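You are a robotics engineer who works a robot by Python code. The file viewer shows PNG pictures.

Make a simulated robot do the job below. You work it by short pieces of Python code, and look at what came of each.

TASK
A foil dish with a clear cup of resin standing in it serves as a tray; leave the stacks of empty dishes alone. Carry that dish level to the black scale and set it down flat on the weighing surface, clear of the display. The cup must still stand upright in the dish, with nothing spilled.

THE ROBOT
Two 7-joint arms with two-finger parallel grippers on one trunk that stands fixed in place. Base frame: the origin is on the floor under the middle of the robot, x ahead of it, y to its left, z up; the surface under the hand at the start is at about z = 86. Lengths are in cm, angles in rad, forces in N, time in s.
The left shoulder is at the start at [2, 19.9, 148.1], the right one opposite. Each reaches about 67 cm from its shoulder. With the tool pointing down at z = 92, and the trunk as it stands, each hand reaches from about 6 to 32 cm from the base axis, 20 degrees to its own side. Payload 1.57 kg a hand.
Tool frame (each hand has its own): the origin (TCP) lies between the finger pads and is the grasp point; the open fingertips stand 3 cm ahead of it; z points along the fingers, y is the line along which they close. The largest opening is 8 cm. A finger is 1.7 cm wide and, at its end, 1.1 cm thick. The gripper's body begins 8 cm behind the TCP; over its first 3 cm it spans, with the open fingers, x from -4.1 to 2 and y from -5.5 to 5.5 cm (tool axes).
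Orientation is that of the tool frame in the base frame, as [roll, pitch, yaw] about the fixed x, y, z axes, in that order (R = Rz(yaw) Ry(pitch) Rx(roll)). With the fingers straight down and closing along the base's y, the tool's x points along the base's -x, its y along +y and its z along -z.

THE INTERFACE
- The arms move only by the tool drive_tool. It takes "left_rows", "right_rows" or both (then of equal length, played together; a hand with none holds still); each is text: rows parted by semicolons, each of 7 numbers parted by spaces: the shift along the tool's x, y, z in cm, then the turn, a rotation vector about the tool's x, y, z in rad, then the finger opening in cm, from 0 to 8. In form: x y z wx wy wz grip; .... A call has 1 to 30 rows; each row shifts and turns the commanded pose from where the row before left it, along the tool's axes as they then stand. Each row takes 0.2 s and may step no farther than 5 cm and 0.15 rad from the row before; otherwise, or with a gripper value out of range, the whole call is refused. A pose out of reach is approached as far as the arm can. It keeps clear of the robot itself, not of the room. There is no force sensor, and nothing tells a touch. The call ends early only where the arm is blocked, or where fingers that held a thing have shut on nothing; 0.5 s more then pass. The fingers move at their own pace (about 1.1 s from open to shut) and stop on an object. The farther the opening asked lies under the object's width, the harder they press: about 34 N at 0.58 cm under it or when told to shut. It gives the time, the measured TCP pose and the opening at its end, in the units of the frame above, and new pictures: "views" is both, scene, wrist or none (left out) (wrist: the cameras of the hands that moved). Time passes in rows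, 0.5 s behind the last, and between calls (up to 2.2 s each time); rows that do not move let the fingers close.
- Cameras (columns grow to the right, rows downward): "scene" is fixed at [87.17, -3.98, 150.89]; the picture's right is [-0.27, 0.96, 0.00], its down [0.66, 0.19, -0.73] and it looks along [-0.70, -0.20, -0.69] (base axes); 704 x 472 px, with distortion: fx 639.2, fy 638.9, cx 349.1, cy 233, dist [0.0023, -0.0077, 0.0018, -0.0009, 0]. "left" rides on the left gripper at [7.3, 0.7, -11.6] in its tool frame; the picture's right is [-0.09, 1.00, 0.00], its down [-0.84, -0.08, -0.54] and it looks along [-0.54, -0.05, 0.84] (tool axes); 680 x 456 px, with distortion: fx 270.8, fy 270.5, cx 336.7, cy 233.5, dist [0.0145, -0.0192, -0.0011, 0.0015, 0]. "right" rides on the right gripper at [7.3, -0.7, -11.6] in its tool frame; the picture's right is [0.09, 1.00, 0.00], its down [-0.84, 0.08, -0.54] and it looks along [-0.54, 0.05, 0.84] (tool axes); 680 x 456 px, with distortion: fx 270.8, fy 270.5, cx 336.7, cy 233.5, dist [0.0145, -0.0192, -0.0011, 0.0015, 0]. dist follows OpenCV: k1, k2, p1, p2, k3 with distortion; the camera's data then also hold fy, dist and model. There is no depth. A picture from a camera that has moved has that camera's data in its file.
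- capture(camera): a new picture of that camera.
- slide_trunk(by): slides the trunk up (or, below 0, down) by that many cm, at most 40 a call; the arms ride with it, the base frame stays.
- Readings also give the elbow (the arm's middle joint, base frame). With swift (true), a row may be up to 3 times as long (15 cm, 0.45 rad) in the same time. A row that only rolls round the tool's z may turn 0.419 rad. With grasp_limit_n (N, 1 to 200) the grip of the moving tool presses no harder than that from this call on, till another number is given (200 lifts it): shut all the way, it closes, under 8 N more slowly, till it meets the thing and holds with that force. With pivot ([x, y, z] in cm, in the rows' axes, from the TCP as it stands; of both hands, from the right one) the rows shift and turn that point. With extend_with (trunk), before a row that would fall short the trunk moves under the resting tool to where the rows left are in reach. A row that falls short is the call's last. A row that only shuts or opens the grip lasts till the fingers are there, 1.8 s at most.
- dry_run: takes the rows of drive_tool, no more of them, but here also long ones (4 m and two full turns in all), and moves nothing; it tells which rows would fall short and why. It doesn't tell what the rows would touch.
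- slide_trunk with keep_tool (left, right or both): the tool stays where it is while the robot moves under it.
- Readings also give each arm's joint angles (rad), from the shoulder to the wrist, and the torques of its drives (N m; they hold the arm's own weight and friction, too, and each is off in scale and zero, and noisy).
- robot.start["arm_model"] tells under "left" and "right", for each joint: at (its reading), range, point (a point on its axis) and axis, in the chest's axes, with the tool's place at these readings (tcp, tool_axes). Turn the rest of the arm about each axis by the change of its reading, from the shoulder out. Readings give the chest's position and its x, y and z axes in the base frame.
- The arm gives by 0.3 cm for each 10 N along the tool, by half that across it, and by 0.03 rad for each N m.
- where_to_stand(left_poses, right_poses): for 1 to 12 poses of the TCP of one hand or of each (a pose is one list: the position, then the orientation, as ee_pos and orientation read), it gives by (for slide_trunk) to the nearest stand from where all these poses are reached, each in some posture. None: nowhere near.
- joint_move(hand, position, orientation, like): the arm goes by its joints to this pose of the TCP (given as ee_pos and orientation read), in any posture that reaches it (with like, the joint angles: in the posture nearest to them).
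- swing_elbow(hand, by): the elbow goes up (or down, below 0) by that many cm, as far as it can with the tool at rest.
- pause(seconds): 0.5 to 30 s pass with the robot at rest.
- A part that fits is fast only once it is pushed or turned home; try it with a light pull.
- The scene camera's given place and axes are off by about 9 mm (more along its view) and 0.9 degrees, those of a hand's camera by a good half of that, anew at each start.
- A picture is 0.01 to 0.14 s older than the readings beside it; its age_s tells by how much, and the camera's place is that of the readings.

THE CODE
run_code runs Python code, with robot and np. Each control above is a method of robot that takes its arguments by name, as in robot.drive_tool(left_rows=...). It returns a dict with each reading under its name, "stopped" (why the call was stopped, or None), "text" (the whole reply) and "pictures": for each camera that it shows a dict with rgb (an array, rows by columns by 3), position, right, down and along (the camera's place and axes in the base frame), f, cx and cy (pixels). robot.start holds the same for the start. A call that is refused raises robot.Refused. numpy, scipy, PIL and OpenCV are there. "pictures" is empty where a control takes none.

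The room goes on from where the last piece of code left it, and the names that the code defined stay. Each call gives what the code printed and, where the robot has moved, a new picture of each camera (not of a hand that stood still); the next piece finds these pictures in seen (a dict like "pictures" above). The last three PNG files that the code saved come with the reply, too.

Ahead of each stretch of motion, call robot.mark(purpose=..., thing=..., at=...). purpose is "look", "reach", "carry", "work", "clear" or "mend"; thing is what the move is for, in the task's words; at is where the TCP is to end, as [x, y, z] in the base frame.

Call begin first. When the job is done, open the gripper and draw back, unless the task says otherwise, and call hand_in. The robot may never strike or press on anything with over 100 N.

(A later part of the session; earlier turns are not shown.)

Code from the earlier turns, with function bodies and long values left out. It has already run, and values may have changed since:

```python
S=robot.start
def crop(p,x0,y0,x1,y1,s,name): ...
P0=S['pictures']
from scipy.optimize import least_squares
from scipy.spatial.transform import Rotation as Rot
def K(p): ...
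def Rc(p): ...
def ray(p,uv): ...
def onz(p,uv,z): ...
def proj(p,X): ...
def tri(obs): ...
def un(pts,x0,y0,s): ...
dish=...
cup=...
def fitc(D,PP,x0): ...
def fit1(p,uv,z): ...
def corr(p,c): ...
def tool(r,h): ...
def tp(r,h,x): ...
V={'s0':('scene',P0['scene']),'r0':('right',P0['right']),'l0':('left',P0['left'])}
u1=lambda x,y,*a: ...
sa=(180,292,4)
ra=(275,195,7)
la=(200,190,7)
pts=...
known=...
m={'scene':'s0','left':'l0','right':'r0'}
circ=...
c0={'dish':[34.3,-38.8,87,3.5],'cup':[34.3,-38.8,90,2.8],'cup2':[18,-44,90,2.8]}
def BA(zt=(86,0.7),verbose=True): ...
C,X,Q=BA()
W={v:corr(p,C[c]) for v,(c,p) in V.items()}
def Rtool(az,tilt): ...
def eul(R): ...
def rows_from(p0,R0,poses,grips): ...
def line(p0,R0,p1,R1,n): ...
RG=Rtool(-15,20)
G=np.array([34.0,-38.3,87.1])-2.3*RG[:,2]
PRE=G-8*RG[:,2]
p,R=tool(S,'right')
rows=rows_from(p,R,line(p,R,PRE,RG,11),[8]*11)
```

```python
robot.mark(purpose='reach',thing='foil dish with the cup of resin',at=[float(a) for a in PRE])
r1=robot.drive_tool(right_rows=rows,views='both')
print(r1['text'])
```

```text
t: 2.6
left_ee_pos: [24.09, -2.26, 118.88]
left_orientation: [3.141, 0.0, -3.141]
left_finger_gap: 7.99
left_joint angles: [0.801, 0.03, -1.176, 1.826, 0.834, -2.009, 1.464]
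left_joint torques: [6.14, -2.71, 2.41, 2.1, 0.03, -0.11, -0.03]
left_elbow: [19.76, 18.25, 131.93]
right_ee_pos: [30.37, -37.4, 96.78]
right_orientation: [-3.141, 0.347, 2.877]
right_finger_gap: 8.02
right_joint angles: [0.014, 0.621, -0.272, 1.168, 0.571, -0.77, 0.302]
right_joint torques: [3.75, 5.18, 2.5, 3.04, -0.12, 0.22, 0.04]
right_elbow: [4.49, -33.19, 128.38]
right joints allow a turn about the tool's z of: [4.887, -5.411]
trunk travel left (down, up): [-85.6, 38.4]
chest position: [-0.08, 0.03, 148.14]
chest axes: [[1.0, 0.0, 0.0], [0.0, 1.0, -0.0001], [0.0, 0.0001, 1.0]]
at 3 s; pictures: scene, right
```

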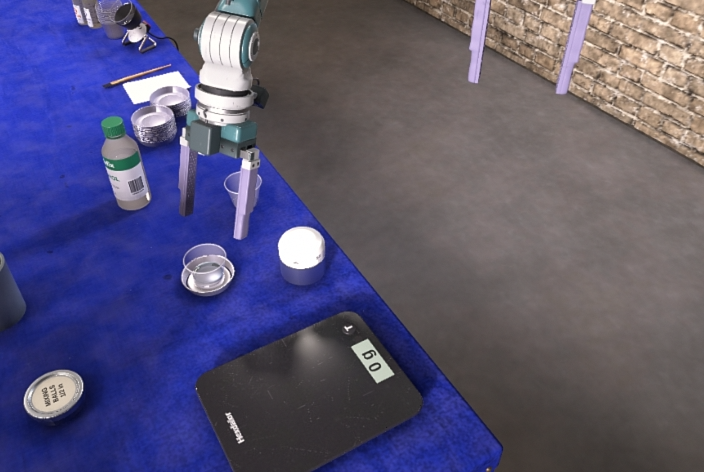

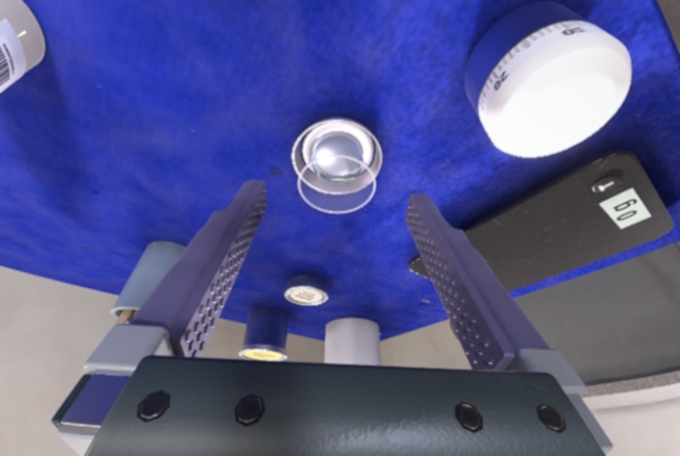

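```python
P1=dict(seen)
print({a:b for a,b in P1['right'].items() if a!='rgb'}); print(r1['pictures']['right']['position'])
crop(P1['right'],262,105,402,225,8,'a.png')
crop(P1['right'],550,140,680,260,8,'b.png')
crop(P1['scene'],160,180,280,305,8,'c.png')
```

```text
{'position': array([ 19.85, -35.29, 105.29]), 'right': array([ 0.1772,  0.9837, -0.0316]), 'down': array([ 0.602 , -0.0831,  0.7942]), 'along': array([ 0.7785, -0.1597, -0.6069]), 'f': 270.8, 'cx': 336.7, 'cy': 233.5, 'fy': 270.5, 'dist': array([ 0.0145, -0.0192, -0.0011,  0.0015,  0.    ]), 'model': 'radial', 'age_s': 0.035}
[ 19.85 -35.29 105.29]
at 3 s; pictures: a.png, b.png, c.png
```

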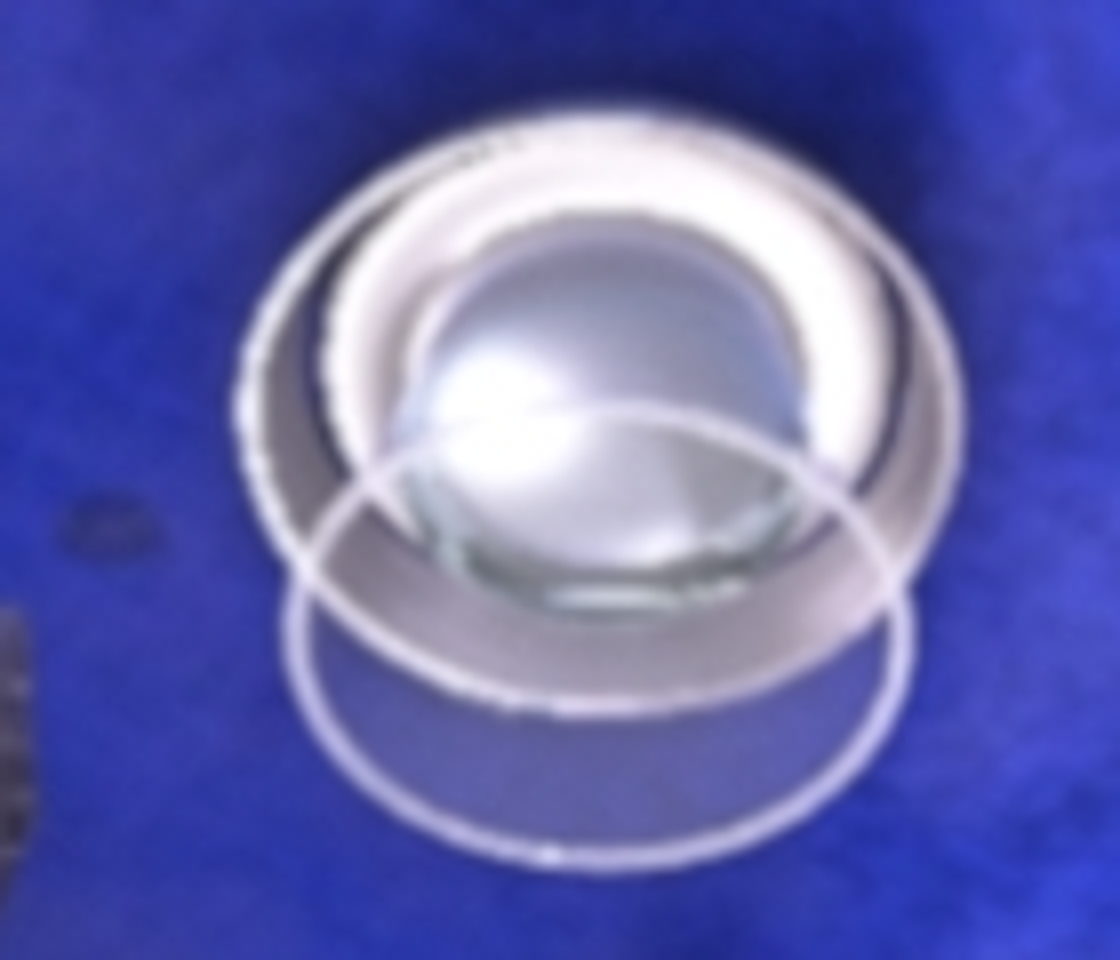

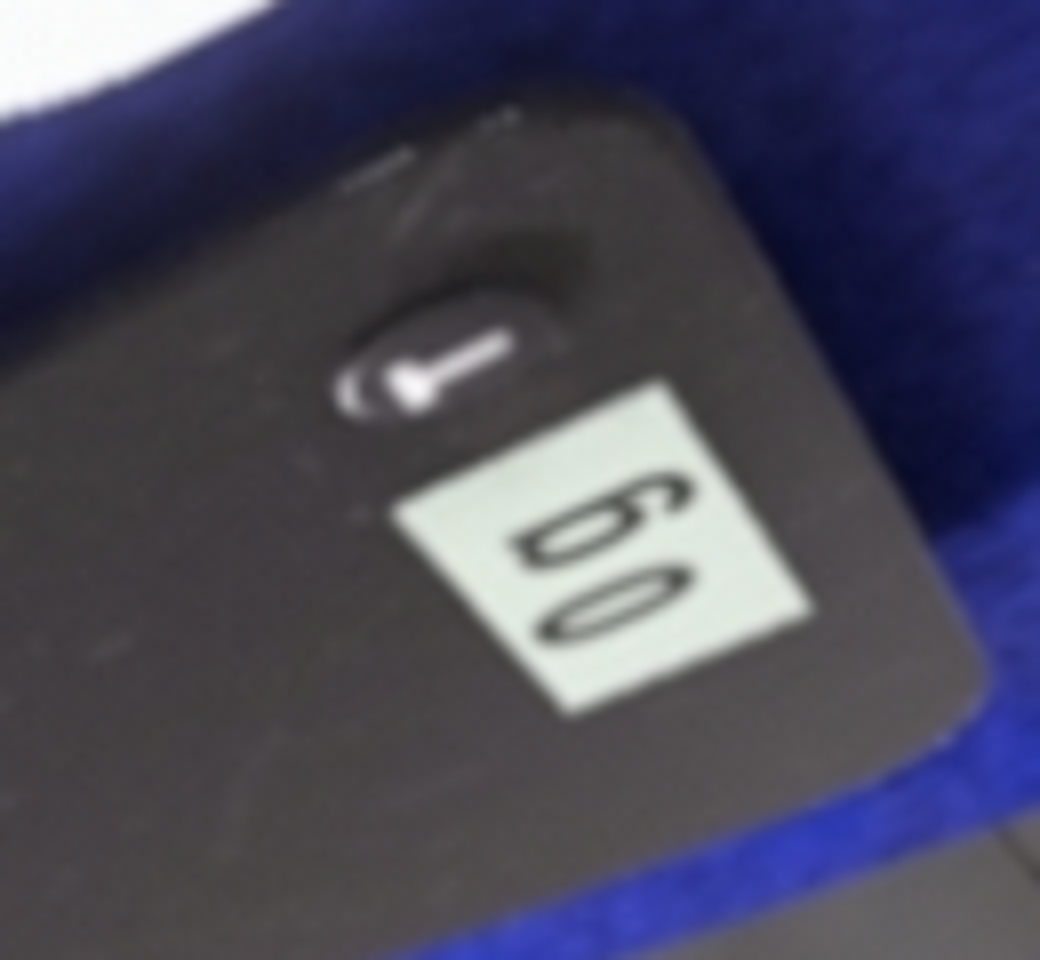

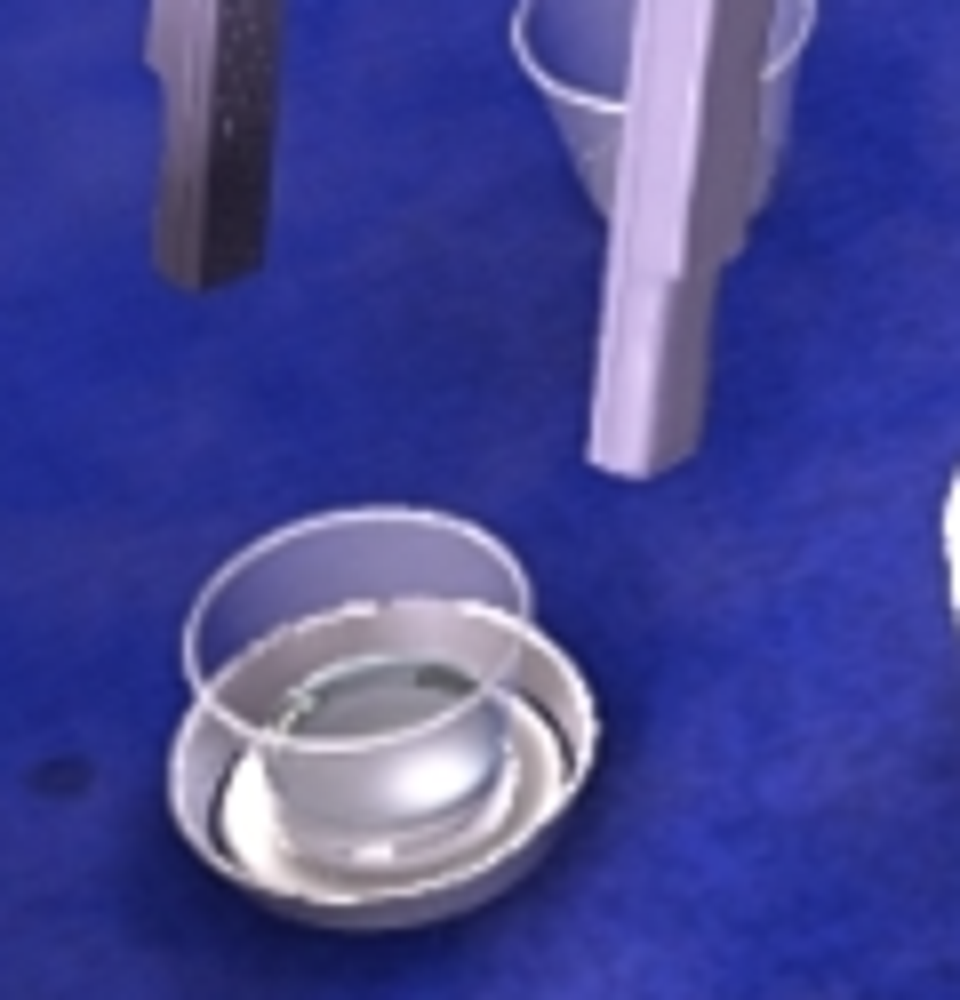

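```python
V['r1']=('right',P1['right'])
a=(262,105,8);b=(550,140,8);c=(160,180,8)
for n,uv in dict(d1=(661,378),d2=(816,611),d3=(568,717),d4=(389,511),zero=(616,606),T=(450,365)).items(): pts[n]['r1']=u1(*uv,*b)
pts['spot']['r1']=u1(112,528,*a); pts['tin']['r1']=np.array([306,295.5]); pts['spot2']['r1']=np.array([67.,191.5])
circ['dish']['r1']=un([(246,410),(275,305),(360,203),(480,137),(610,118),(740,142),(860,225),(930,320),(953,420),(925,540),(830,640),(720,690),(600,707),(480,692),(370,635),(280,530)],*a)
circ['cup']['r1']=un([(295,635),(325,535),(400,460),(620,408),(740,435),(850,515),(903,640),(870,745),(760,830),(610,860),(460,835),(340,750)],*a)
circ['floor']={'r1':un([(322,370),(345,265),(400,200),(345,470),(830,220),(880,290),(895,380),(870,475),(825,535)],*a),'s0':un([(222,815),(235,775),(240,870),(520,705),(552,735),(567,775)],*c)}
c0['floor']=[34,-38.3,86,3]
known+= [('s0',tp(r1,'right',(-.85,-4,3)),u1(200,293,*c)),('s0',tp(r1,'right',(-.85,4,3)),u1(588,463,*c)),('s0',tp(r1,'right',(.85,-4,3)),u1(263,270,*c))]
for v,Y,uv in known[-3:]: print(proj(W[v],Y),uv)
print(proj(corr(P1['right'],C['right']),[X['spot2'],X['tin'],X['spot'],X['d1']]),pts['spot']['r1'],pts['d1']['r1'])
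C,X,Q=BA()
W={v:corr(p,C[c]) for v,(c,p) in V.items()}
for v,Y,uv in known: print(v,(proj(W[v],Y)[0]-uv).round(1))
for v in circ['dish']: print(v,fit1(W[v],circ['dish'][v],Q['dish'][2]))
p,R=tool(r1,'right');print(R.T@(Q['dish'][:3]-p))
```

```text
[[184.76575455 215.26829887]] [184.5625 216.1875]
[[232.51904298 235.71364994]] [233.0625 237.4375]
[[193.36044082 211.78386928]] [192.4375 213.3125]
[[ 94.83961123 190.31931435]
 [306.13551164 294.62464954]
 [275.38399014 169.29959314]
 [635.55798164 184.68622374]] [275.5625 170.5625] [632.1875 186.8125]
rms 3.396730261864439
scene [-0.011 -0.006 -0.014  0.109  0.589 -0.044]
right [ 0.007 -0.011 -0.001 -0.252  0.011  0.716]
left [ 0.004  0.009 -0.006 -0.289 -0.03  -1.026]
d1 [ 39.72 -14.51  87.78] [0.11 0.08 0.1 ]
d2 [ 44.05 -10.2   87.79] [0.12 0.09 0.11]
d3 [ 45.84 -11.9   87.79] [0.12 0.09 0.11]
d4 [ 41.46 -16.25  87.79] [0.12 0.09 0.11]
zero [ 43.64 -12.67  87.78] [0.12 0.09 0.11]
T [ 38.93 -17.13  88.05] [0.11 0.08 0.1 ]
logo [ 55.25 -25.59  87.8 ] [0.13 0.11 0.11]
spot [ 35.01 -44.16  86.07] [0.1  0.09 0.11]
spot2 [ 34.74 -62.97  86.11] [0.13 0.15 0.11]
tack1 [ 11.97 -33.3   83.35] [0.1  0.13 0.19]
tack2 [ 20.47 -24.87  83.33] [0.11 0.1  0.2 ]
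tack3 [ 28.87 -16.39  83.35] [0.13 0.1  0.2 ]
tin [ 56.65 -46.92  88.13] [0.13 0.11 0.11]
dish [ 33.92 -38.44  87.2    3.54] [0.09 0.08 0.09 0.02]
cup [ 33.97 -38.37  90.16   2.8 ] [0.08 0.07 0.08 0.02]
cup2 [ 16.96 -39.75  89.92   2.81] [0.09 0.12 0.13 0.03]
floor [ 34.08 -38.38  86.07   2.94] [0.1  0.08 0.13 0.03]
s0 [-0.1  1.4]
s0 [-0.8  0.7]
s0 [0.9 0.2]
s0 [-0.3 -0.7]
r0 [3.3 0.9]
r0 [-1.8  0.3]
r0 [-1.4  0.9]
l0 [ 1.1 -0.7]
l0 [-2.3 -0.1]
s0 [0.8 0.6]
s0 [ 0.1 -0.4]
s0 [ 1.5 -0. ]
s0 (array([ 33.93, -38.47,   3.53]), np.float64(0.041))
l0 (array([ 33.93, -38.46,   3.58]), np.float64(0.043))
r0 (array([ 33.89, -38.41,   3.56]), np.float64(0.052))
r1 (array([ 33.94, -38.43,   3.51]), np.float64(0.033))
[-0.21974935 -0.06690779 10.2691401 ]
at 3 s; pictures: none, as the robot has not moved
```

```python
del pts['spot2']['r1']
C,X,Q=BA(zt=(86,0.4))
W={v:corr(p,C[c]) for v,(c,p) in V.items()}
robot.mark(purpose='reach',thing='foil dish with the cup of resin',at=[float(a) for a in r1['right_ee_pos']])
r2=robot.slide_trunk(by=-25,keep_tool='right')
print(r2['text'])
```

```text
rms 0.5488135438095849
scene [-0.011 -0.005 -0.012  0.203  0.585 -0.148]
right [ 0.007 -0.012  0.001 -0.249  0.04   0.716]
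left [ 0.004  0.007 -0.005 -0.344 -0.031 -1.079]
d1 [ 39.73 -14.46  87.75] [0.11 0.08 0.1 ]
d2 [ 44.06 -10.14  87.75] [0.12 0.09 0.11]
d3 [ 45.85 -11.84  87.75] [0.12 0.09 0.11]
d4 [ 41.47 -16.2   87.76] [0.11 0.09 0.11]
zero [ 43.65 -12.61  87.74] [0.12 0.09 0.11]
T [ 38.94 -17.09  88.01] [0.11 0.08 0.1 ]
logo [ 55.31 -25.52  87.76] [0.13 0.11 0.11]
spot [ 35.09 -44.18  86.02] [0.1  0.09 0.11]
spot2 [ 34.91 -62.93  86.05] [0.13 0.14 0.12]
tack1 [ 12.   -33.34  83.32] [0.1  0.13 0.19]
tack2 [ 20.48 -24.88  83.31] [0.11 0.1  0.2 ]
tack3 [ 28.87 -16.38  83.32] [0.13 0.1  0.2 ]
tin [ 56.77 -46.88  88.09] [0.13 0.11 0.11]
dish [ 33.99 -38.44  87.15   3.54] [0.09 0.08 0.09 0.02]
cup [ 34.03 -38.37  90.12   2.8 ] [0.08 0.07 0.08 0.02]
cup2 [ 17.01 -39.79  89.88   2.81] [0.09 0.12 0.13 0.03]
floor [ 34.13 -38.38  86.02   2.95] [0.11 0.08 0.13 0.03]
t: 6.7
left_ee_pos: [24.01, -2.17, 93.99]
left_orientation: [3.141, 0.0, -3.141]
left_finger_gap: 7.99
left_joint angles: [0.803, 0.03, -1.175, 1.829, 0.838, -2.012, 1.466]
left_joint torques: [6.62, -2.9, 1.99, 2.09, 0.01, -0.03, -0.02]
left_elbow: [19.98, 17.97, 107.11]
right_ee_pos: [30.47, -37.35, 96.96]
right_orientation: [-3.139, 0.347, 2.875]
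right_finger_gap: 8.02
right_joint angles: [-0.197, 1.115, 0.218, 2.108, 0.969, -1.515, 0.646]
right_joint torques: [4.15, 6.54, 4.12, 2.08, -0.07, 0.17, 0.02]
right_elbow: [2.58, -41.53, 112.91]
trunk travel left (down, up): [-60.6, 63.4]
chest position: [-0.07, -0.06, 122.96]
chest axes: [[1.0, 0.0, 0.0], [0.0, 1.0, 0.0], [0.0, 0.0, 1.0]]
at 7 s; pictures: scene, left
```

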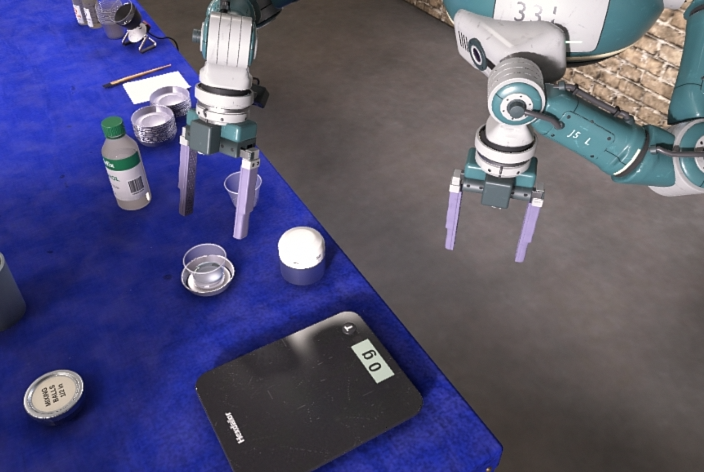

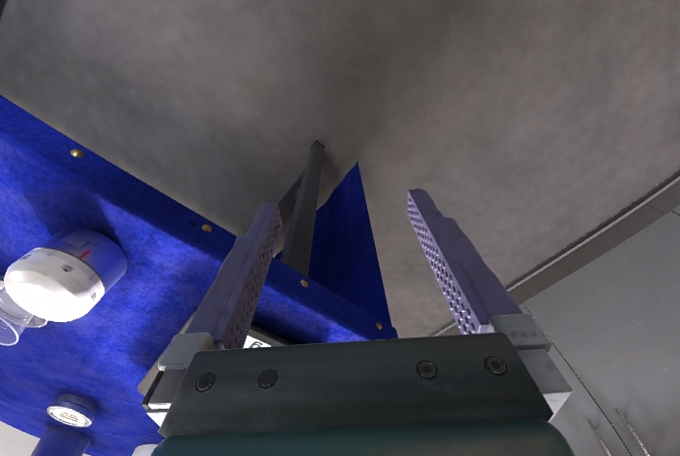

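```python
D=np.array([34.02,-38.42,87.17])
G=D-2.33*RG[:,2]
T=G+np.array([49.6-34.02,-20.2+38.42,1.75])
p,R=tool(r2,'right')
way=[(G,RG),(G+[0,0,4.5],RG),(T+[0,0,2.75],RG),(T,RG),(T-9*RG[:,2],RG)]
d=robot.dry_run(right_rows=rows_from(p,R,way,[8]*5));print(d['text'],G,T)
if 'every row' in d['text']:
    A=G-1.6*RG[:,2]
    robot.mark(purpose='reach',thing='foil dish with the cup of resin',at=[float(a) for a in G])
    r3=robot.drive_tool(right_rows=rows_from(p,R,line(p,R,A,RG,7),[8]*7),views='both')
    print(A,r3['text'])
    crop(r3['pictures']['right'],230,120,450,300,5,'a.png')
    crop(r3['pictures']['scene'],160,205,280,315,8,'b.png')
```

```text
every row is in reach [ 33.25024701 -38.21374531  89.35948381] [ 48.83024701 -19.99374531  91.10948381]
[ 32.72166127 -38.07211119  90.862992  ] t: 8.4
left_ee_pos: [24.02, -2.17, 93.95]
left_orientation: [3.141, 0.0, -3.141]
left_finger_gap: 7.99
left_joint angles: [0.801, 0.03, -1.176, 1.827, 0.836, -2.011, 1.466]
left_joint torques: [6.14, -3.02, 2.29, 2.12, 0.01, -0.1, -0.02]
left_elbow: [19.98, 17.97, 107.11]
right_ee_pos: [32.87, -38.1, 90.65]
right_orientation: [3.137, 0.352, 2.882]
right_finger_gap: 8.02
right_joint angles: [-0.066, 1.011, -0.028, 1.878, 0.833, -1.339, 0.545]
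right_joint torques: [4.39, 5.6, 3.81, 2.27, -0.2, 0.35, -0.04]
right_elbow: [3.87, -40.04, 110.33]
right joints allow a turn about the tool's z of: [4.712, -3.84]
trunk travel left (down, up): [-60.6, 63.4]
chest position: [-0.07, -0.06, 122.99]
chest axes: [[1.0, 0.0, 0.0], [0.0, 1.0, 0.0], [0.0, 0.0, 1.0]]
at 8 s; pictures: scene, right, a.png, b.png
```

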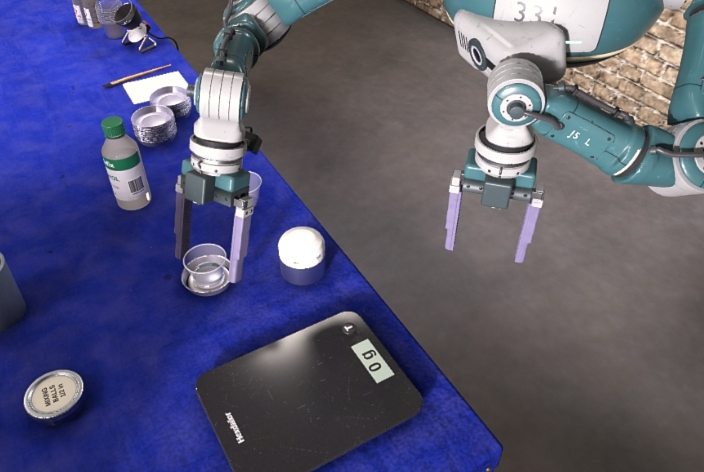

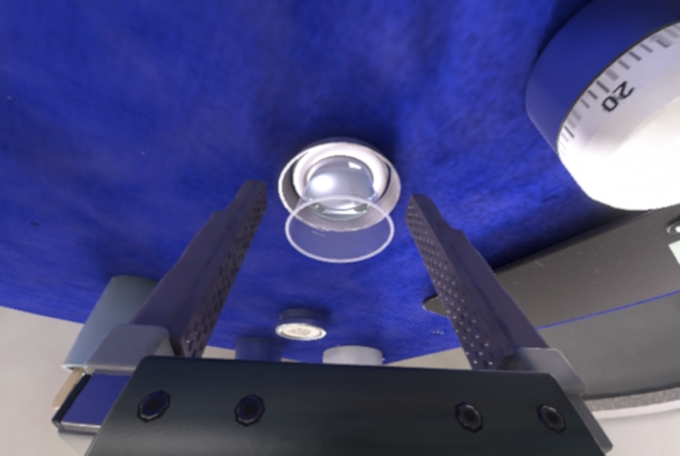

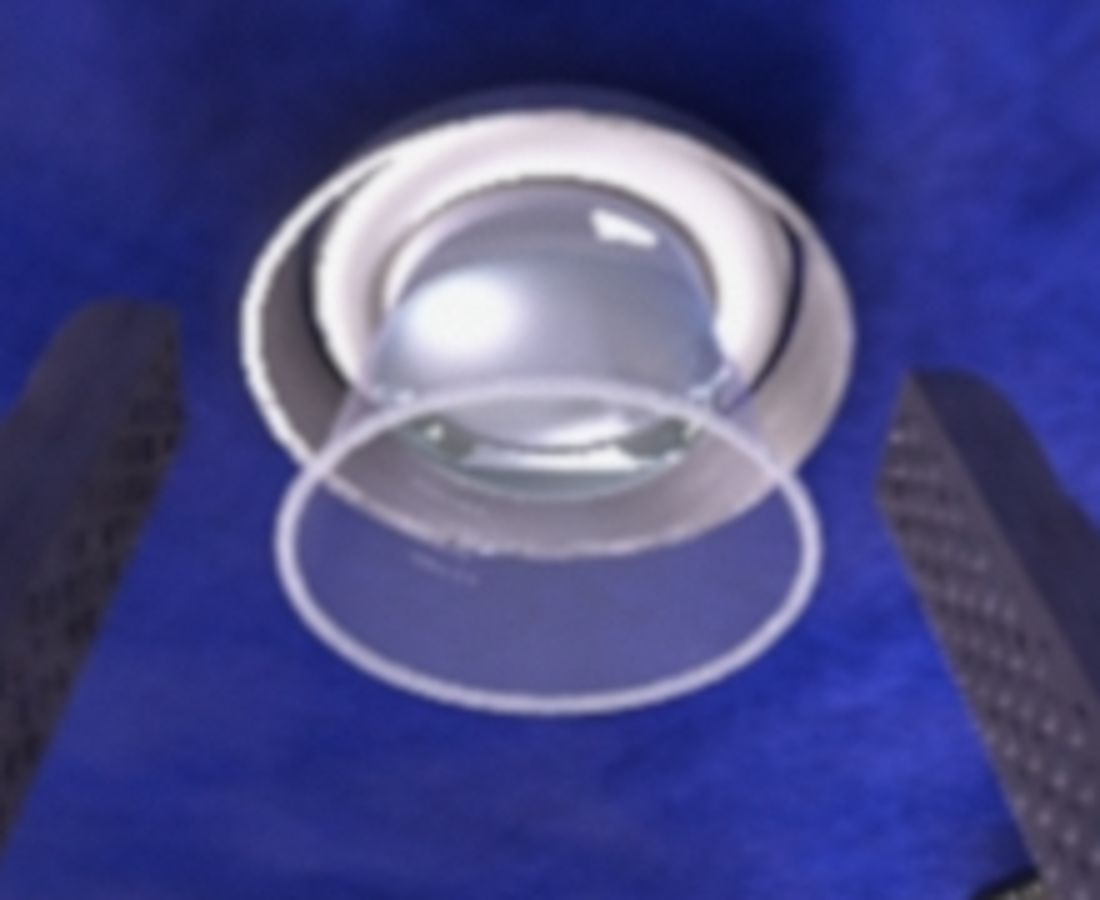

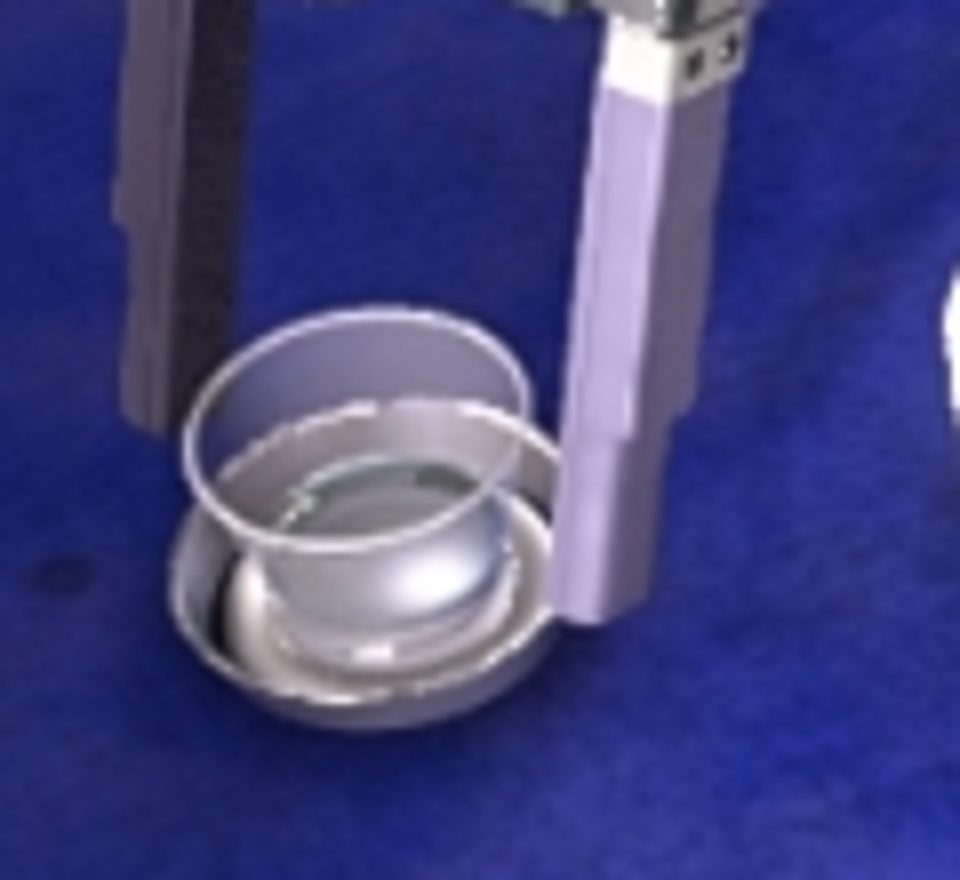

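```python
V['r3']=('right',r3['pictures']['right'])
a=(230,120,5)
circ['dish']['r3']=un([(250,330),(275,250),(350,175),(450,128),(560,115),(680,142),(780,200),(835,275),(848,345),(825,430),(740,505),(640,541),(540,550),(440,535),(350,495),(275,420)],*a)
circ['cup']['r3']=un([(285,545),(315,470),(400,410),(545,385),(690,413),(780,475),(812,550),(775,630),(680,685),(550,705),(420,685),(320,625)],*a)
known+= [('s0',tp(r3,'right',(-.85,-4,3)),u1(166,438,160,205,8)),('s0',tp(r3,'right',(-.85,4,3)),u1(551,614,160,205,8))]
C,X,Q=BA(zt=(86,0.4))
W={v:corr(p,C[c]) for v,(c,p) in V.items()}
p,R=tool(r3,'right');print(R.T@(Q['dish'][:3]-p),R.T@(Q['cup'][:3]-p))
for v in circ['dish']: print(v,fit1(W[v],circ['dish'][v],Q['dish'][2]))
```

```text
rms 0.6108409973564232
scene [-0.009 -0.002 -0.009  0.468  0.455 -0.112]
right [ 0.005 -0.016  0.002 -0.377  0.078  0.671]
left [ 0.002  0.005 -0.004 -0.361 -0.012 -1.158]
d1 [ 39.68 -14.4   87.75] [0.1  0.08 0.1 ]
d2 [ 43.99 -10.06  87.77] [0.11 0.09 0.1 ]
d3 [ 45.79 -11.76  87.76] [0.11 0.09 0.1 ]
d4 [ 41.42 -16.13  87.76] [0.1  0.08 0.1 ]
zero [ 43.59 -12.53  87.75] [0.11 0.08 0.1 ]
T [ 38.89 -17.03  88.01] [0.1  0.08 0.1 ]
logo [ 55.28 -25.42  87.76] [0.11 0.1  0.1 ]
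spot [ 35.11 -44.22  85.94] [0.09 0.08 0.11]
spot2 [ 34.98 -62.94  85.96] [0.11 0.12 0.11]
tack1 [ 11.95 -33.37  83.26] [0.09 0.12 0.19]
tack2 [ 20.43 -24.87  83.24] [0.1  0.1  0.19]
tack3 [ 28.82 -16.33  83.26] [0.12 0.09 0.19]
tin [ 56.8  -46.83  88.03] [0.12 0.11 0.11]
dish [ 33.99 -38.42  87.09   3.55] [0.07 0.07 0.08 0.02]
cup [ 34.04 -38.37  90.05   2.81] [0.07 0.06 0.07 0.02]
cup2 [ 16.99 -39.86  89.79   2.81] [0.08 0.11 0.12 0.03]
floor [ 34.12 -38.41  85.98   2.95] [0.1  0.07 0.13 0.04]
[ 0.13074752 -0.03512312  3.74236175] [-0.91797263  0.03514344  0.97614277]
s0 (array([ 34.  , -38.46,   3.53]), np.float64(0.042))
l0 (array([ 34.  , -38.44,   3.58]), np.float64(0.042))
r0 (array([ 33.96, -38.4 ,   3.57]), np.float64(0.053))
r1 (array([ 34.02, -38.48,   3.54]), np.float64(0.032))
r3 (array([ 33.99, -38.33,   3.52]), np.float64(0.025))
at 8 s; pictures: none, as the robot has not moved
```

```python
rows='0.03 0.01 0.45 0 0 0 8; 0.04 0.01 0.65 0 0 0 8; 0.01 0 0.30 0 0 0 8; 0 0 0 0 0 0 8; 0 0 0 0 0 0 0'
r4=robot.drive_tool(right_rows=rows,grasp_limit_n=3.5,views='both')
print(r4['text'])
crop(r4['pictures']['right'],230,120,450,300,5,'a.png')
crop(r4['pictures']['scene'],160,205,280,315,8,'b.png')
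```

```text
t: 10.6
left_ee_pos: [24.03, -2.17, 93.94]
left_orientation: [3.141, 0.0, -3.141]
left_finger_gap: 7.99
left_joint angles: [0.801, 0.03, -1.176, 1.827, 0.836, -2.009, 1.466]
left_joint torques: [6.27, -3.25, 2.29, 2.18, 0.01, -0.11, -0.02]
left_elbow: [19.98, 17.97, 107.11]
right_ee_pos: [33.19, -38.12, 89.37]
right_orientation: [3.137, 0.352, 2.882]
right_finger_gap: 6.89
right_joint angles: [-0.04, 0.981, -0.066, 1.82, 0.805, -1.304, 0.52]
right_joint torques: [3.54, 6.18, 3.7, 2.35, -0.08, 0.2, -0.03]
right_elbow: [3.98, -39.86, 109.29]
right joints allow a turn about the tool's z of: [4.712, -3.84]
trunk travel left (down, up): [-60.6, 63.4]
chest position: [-0.06, -0.06, 122.99]
chest axes: [[1.0, 0.0, 0.0001], [0.0, 1.0, 0.0], [-0.0001, 0.0, 1.0]]
at 11 s; pictures: scene, right, a.png, b.png
```

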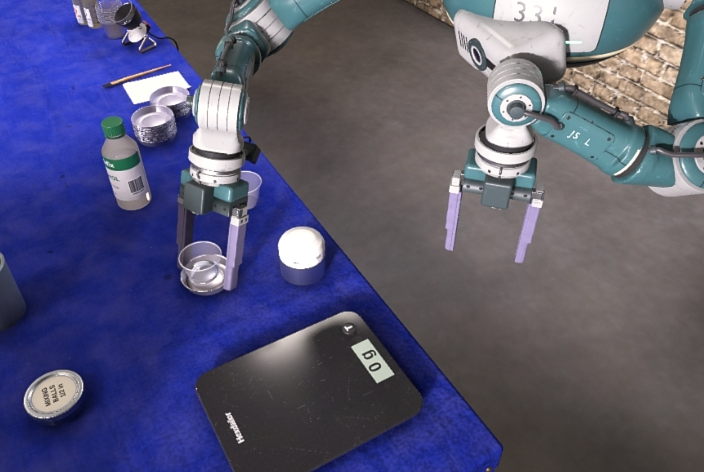

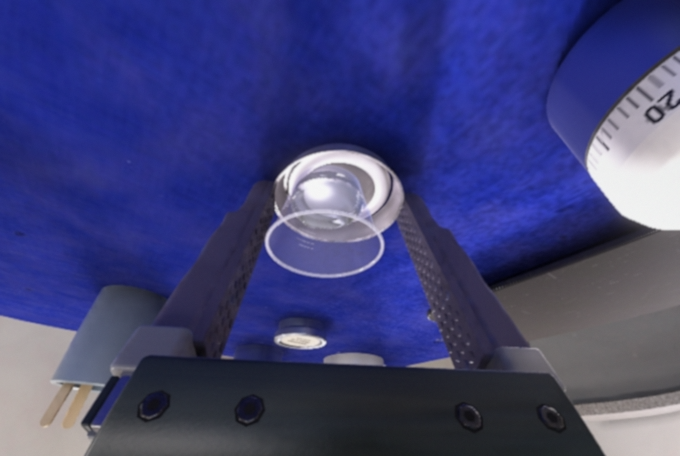

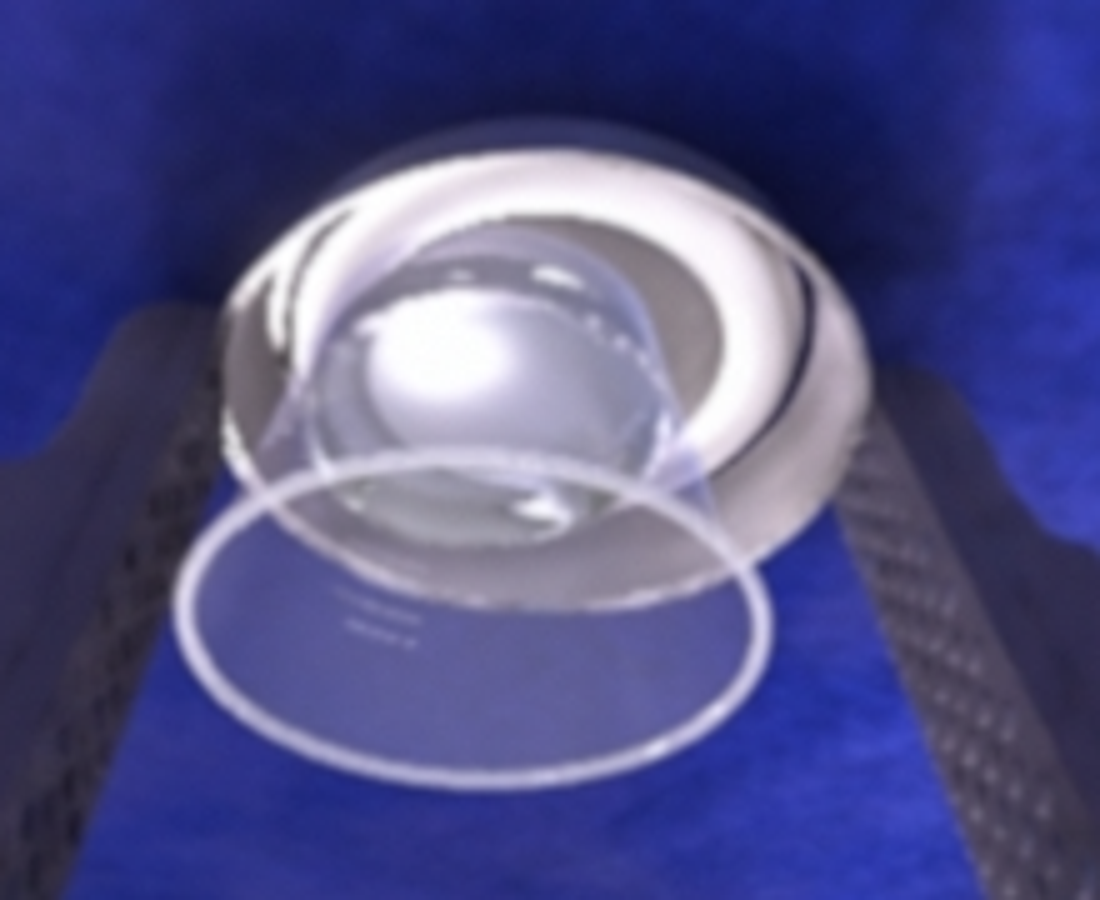

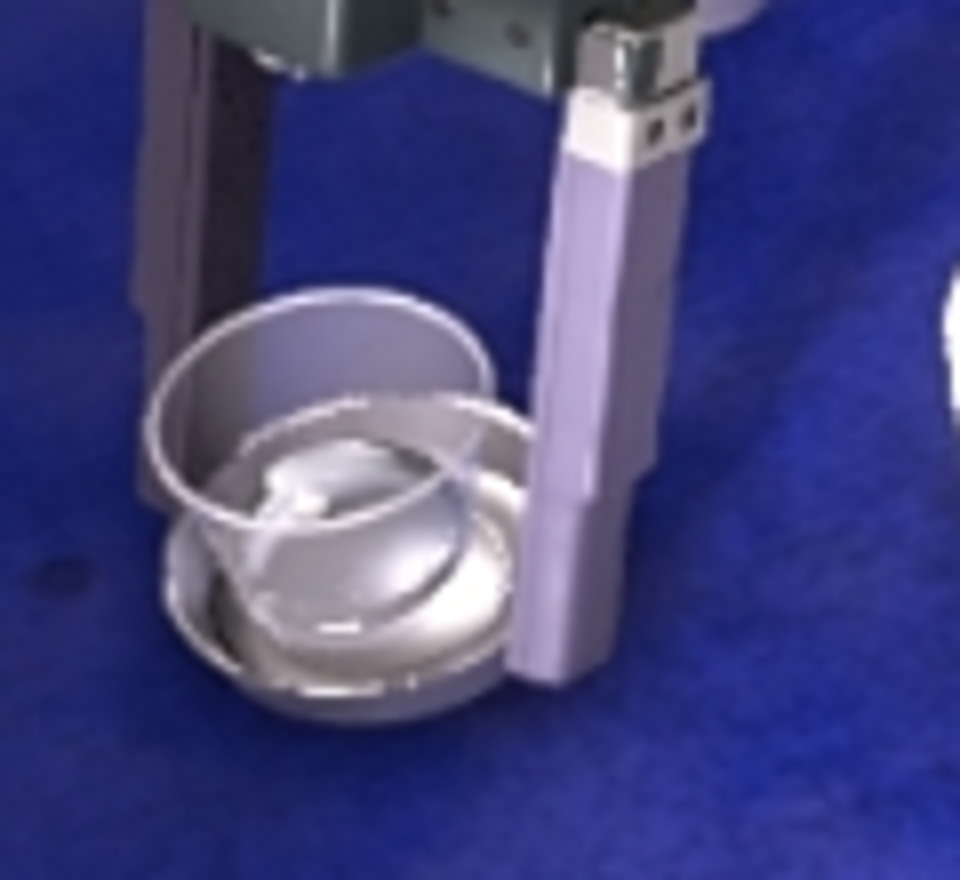

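```python
P4=dict(seen)
c1=robot.capture(camera='right');print(c1['text'])
crop(c1['pictures']['right'],230,120,450,300,5,'a.png')
crop(P4['right'],230,120,450,300,5,'b.png')
def fit3(obs,rad,x0):
    def f(x):
        n=np.array([x[3],x[4],1.]);n/=np.linalg.norm(n);r=[]
        for p,uv in obs:
            d=ray(p,uv);o=np.array(p['position']);Y=o+d*(((x[:3]-o)@n)/(d@n))[:,None]
            r+=list(np.linalg.norm(Y-x[:3],axis=1)-rad)
        return r
    r=least_squares(f,[*x0,0,0]);return r.x[:3].round(2),np.degrees(r.x[3:]).round(1),np.std(r.fun).round(3)
w4=corr(r4['pictures']['right'],C['right']);sb=(160,205,8)
print('cup',fit3([(w4,un([(184,605),(220,530),(320,475),(450,455),(600,480),(710,540),(763,625),(720,710),(620,762),(490,780),(350,755),(235,690)],*a)),(W['s0'],un([(149,430),(180,365),(260,308),(350,291),(440,312),(490,380),(460,450),(390,500),(290,525),(190,495)],*sb))],2.8,[34,-39,90]))
print('dish',fit3([(w4,un([(235,300),(320,215),(430,167),(550,153),(680,177),(790,245),(860,340),(858,440),(810,520),(700,585),(560,607),(420,590),(300,530),(232,445)],*a)),(W['s0'],un([(168,580),(245,445),(340,403),(440,396),(520,420),(500,630),(410,680),(330,691),(240,675),(190,635)],*sb))],3.53,[34,-38.4,87.1]))
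```

```text
taken
cup (array([ 33.8 , -39.15,  90.12]), array([ 0.4, -1.6]), np.float64(0.033))
dish (array([ 33.93, -38.59,  87.18]), array([-0.2, -1.8]), np.float64(0.052))
at 11 s; pictures: a.png, b.png
```

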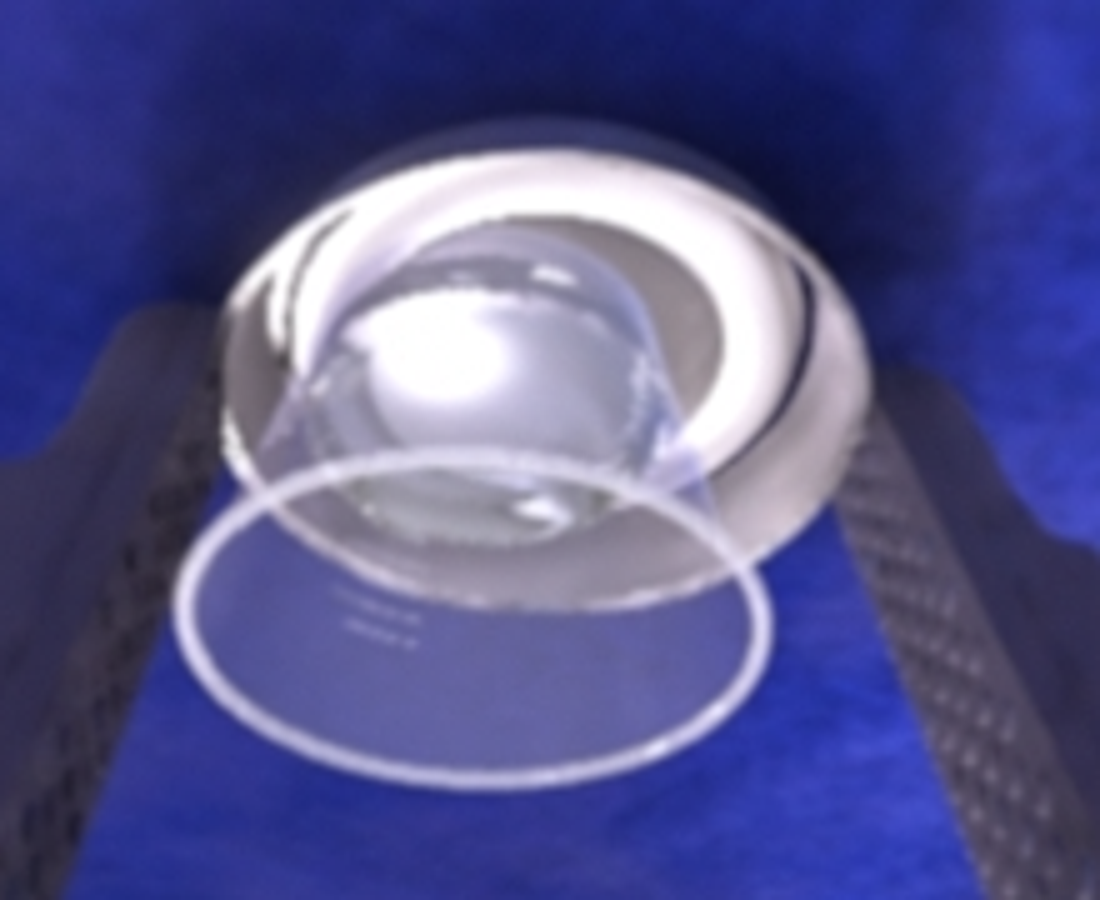

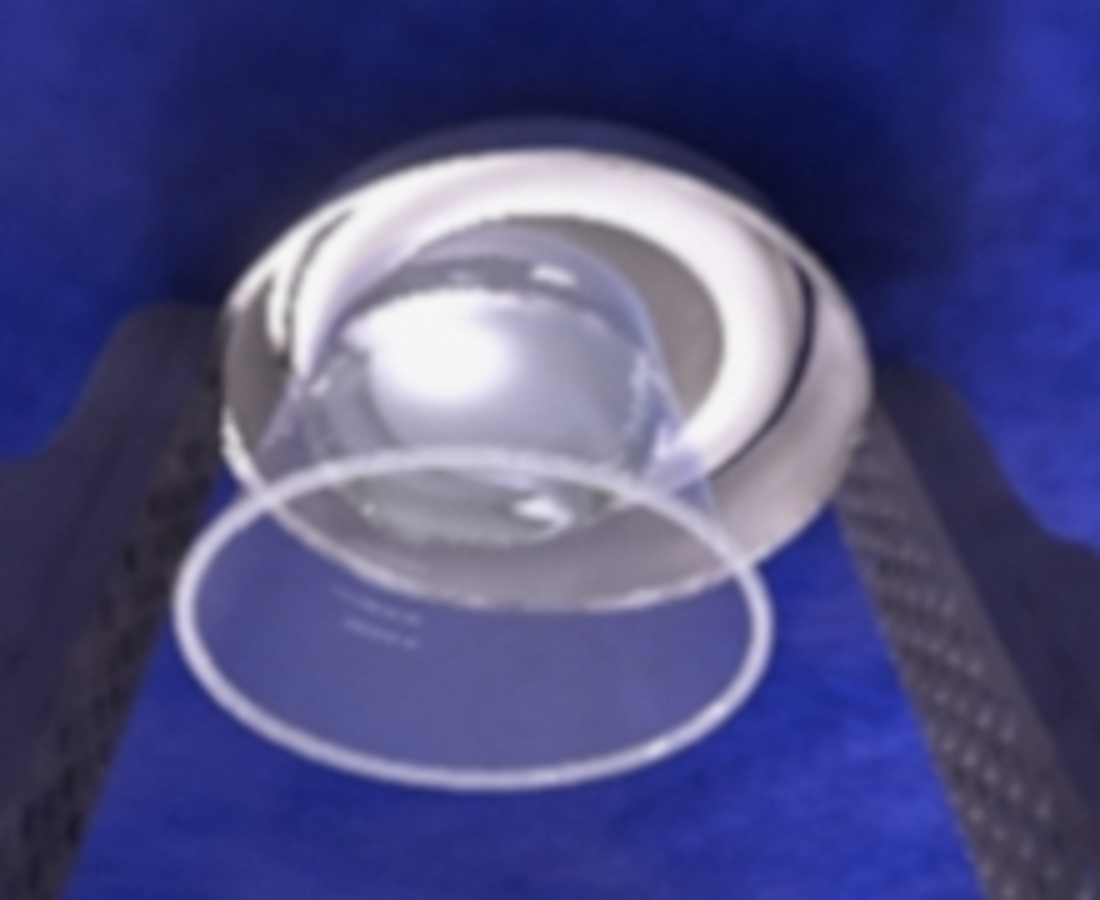

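```python
p4,R4=tool(r4,'right')
T=p4+np.array([49.6-33.95,-20.2+38.5,1.8])
robot.mark(purpose='carry',thing='foil dish with the cup of resin',at=[float(x) for x in T])
r5=robot.drive_tool(right_rows=rows_from(p4,R4,line(p4,R4,p4+[0.3,0.3,4.2],R4,7),[0]*7),views='both')
print(r5['text'])
crop(r5['pictures']['right'],230,120,450,300,5,'a.png')
crop(r5['pictures']['scene'],150,185,270,315,8,'b.png')
```

```text
t: 12.8
left_ee_pos: [24.02, -2.17, 93.94]
left_orientation: [3.141, 0.0, -3.141]
left_finger_gap: 7.99
left_joint angles: [0.801, 0.03, -1.176, 1.827, 0.836, -2.009, 1.466]
left_joint torques: [6.25, -3.11, 2.27, 2.17, 0.02, -0.11, -0.02]
left_elbow: [19.98, 17.97, 107.11]
right_ee_pos: [33.56, -37.87, 93.57]
right_orientation: [3.137, 0.352, 2.882]
right_finger_gap: 6.89
right_joint angles: [0.014, 1.04, -0.024, 1.909, 0.88, -1.429, 0.562]
right_joint torques: [4.9, 6.4, 4.01, 2.3, -0.09, 0.23, -0.04]
right_elbow: [4.53, -40.6, 110.91]
right joints allow a turn about the tool's z of: [4.538, -3.84]
trunk travel left (down, up): [-60.6, 63.4]
chest position: [-0.07, -0.06, 122.99]
chest axes: [[1.0, 0.0, 0.0], [0.0, 1.0, 0.0], [0.0, 0.0, 1.0]]
at 13 s; pictures: scene, right, a.png, b.png
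```

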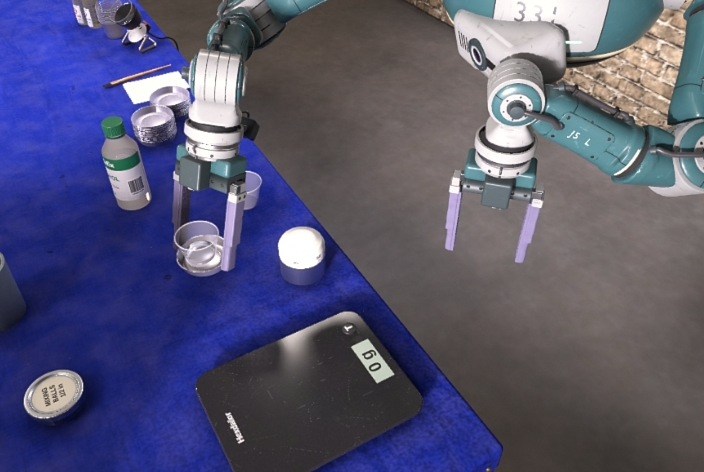

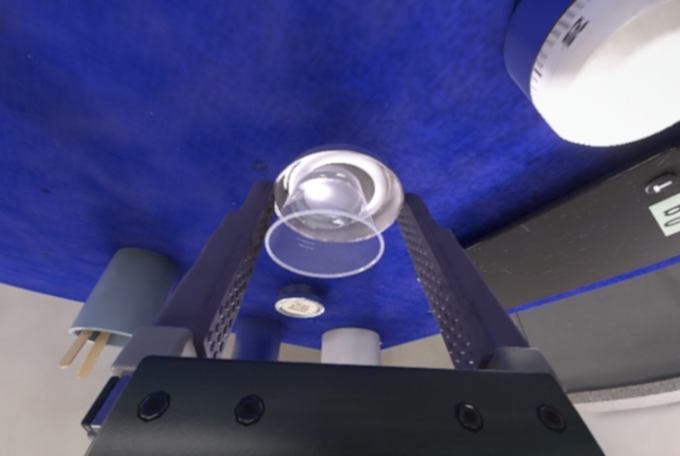

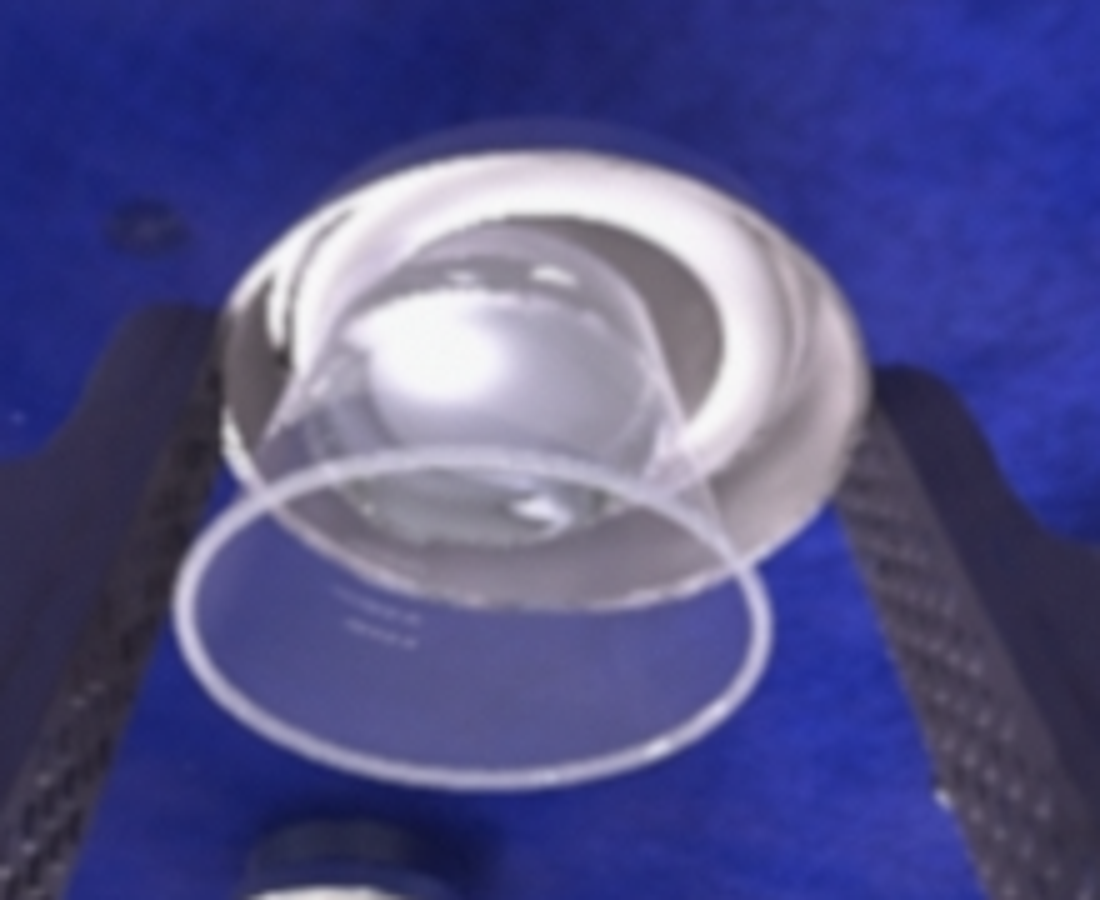

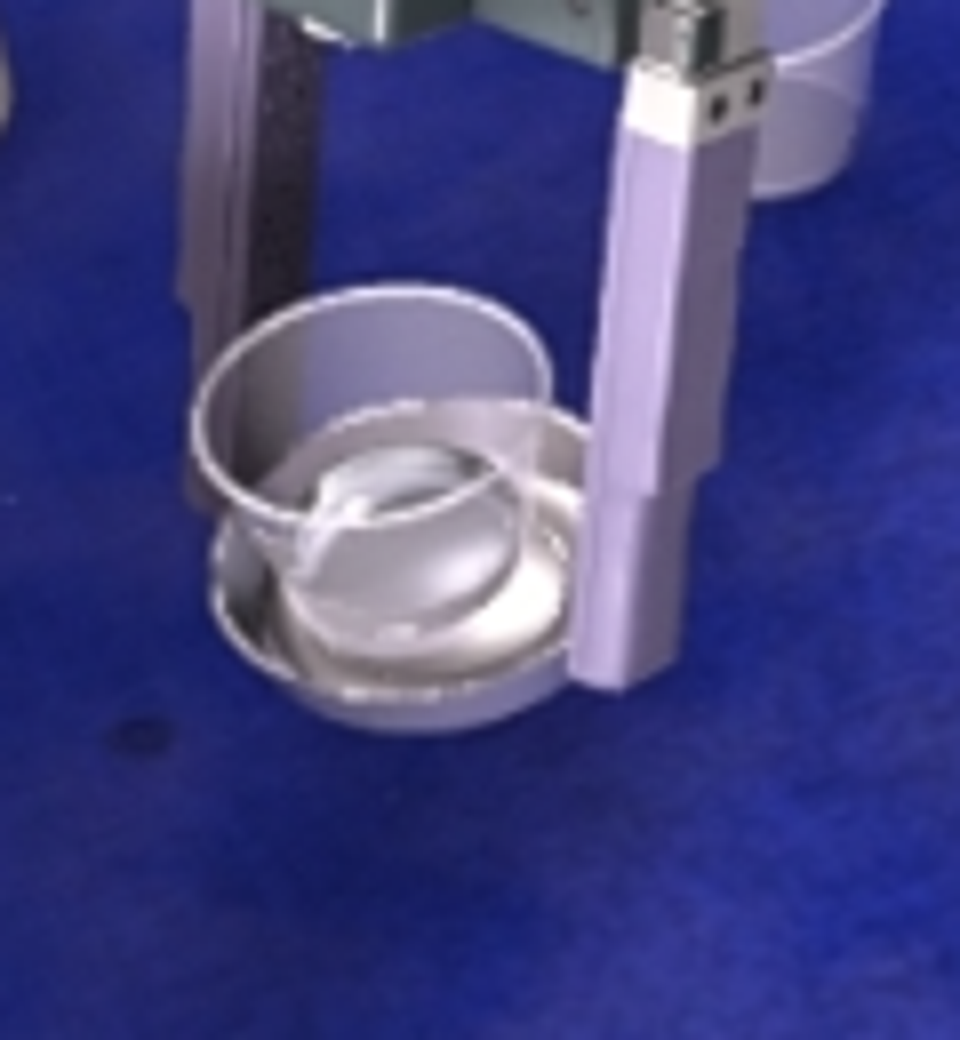

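```python
p,R=tool(r5,'right')
ss=lambda t:(lambda u:u*u*(3-2*u))(min(1,max(0,t)))
E=T+[0,0,0.5];n=22
path=[(np.r_[p[:2]+(E-p)[:2]*ss(i/19),p[2]+(E[2]-p[2])*ss((i-13)/9)],R) for i in range(1,n+1)]
rows=rows_from(p,R,path,[0]*n)
d=robot.dry_run(right_rows=rows);print(d['text'])
if 'every row' in d['text']:
    r6=robot.drive_tool(right_rows=rows,views='both')
    print(E,r6['text'])
    crop(r6['pictures']['right'],230,120,450,300,5,'a.png')
    crop(r6['pictures']['scene'],250,320,410,450,7,'b.png')
```

```text
every row is in reach
[ 48.84 -19.82  91.67] t: 17.2
left_ee_pos: [23.93, -2.19, 93.91]
left_orientation: [3.141, 0.0, -3.141]
left_finger_gap: 7.99
left_joint angles: [0.801, 0.03, -1.176, 1.827, 0.836, -2.009, 1.466]
left_joint torques: [6.32, -3.07, 2.35, 2.12, 0.02, -0.13, -0.02]
left_elbow: [19.98, 17.97, 107.11]
right_ee_pos: [48.67, -19.66, 91.62]
right_orientation: [3.137, 0.352, 2.882]
right_finger_gap: 6.89
right_joint angles: [0.841, 0.291, -0.621, 1.154, 0.431, -1.485, 0.658]
right_joint torques: [8.97, 0.46, 2.24, 3.18, -0.23, 0.33, -0.05]
right_elbow: [20.84, -25.04, 109.19]
right joints allow a turn about the tool's z of: [2.967, -4.014]
trunk travel left (down, up): [-60.6, 63.4]
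chest position: [-0.07, -0.06, 122.99]
chest axes: [[1.0, 0.0, 0.0], [0.0, 1.0, 0.0001], [0.0, -0.0001, 1.0]]
at 17 s; pictures: scene, right, a.png, b.png
```

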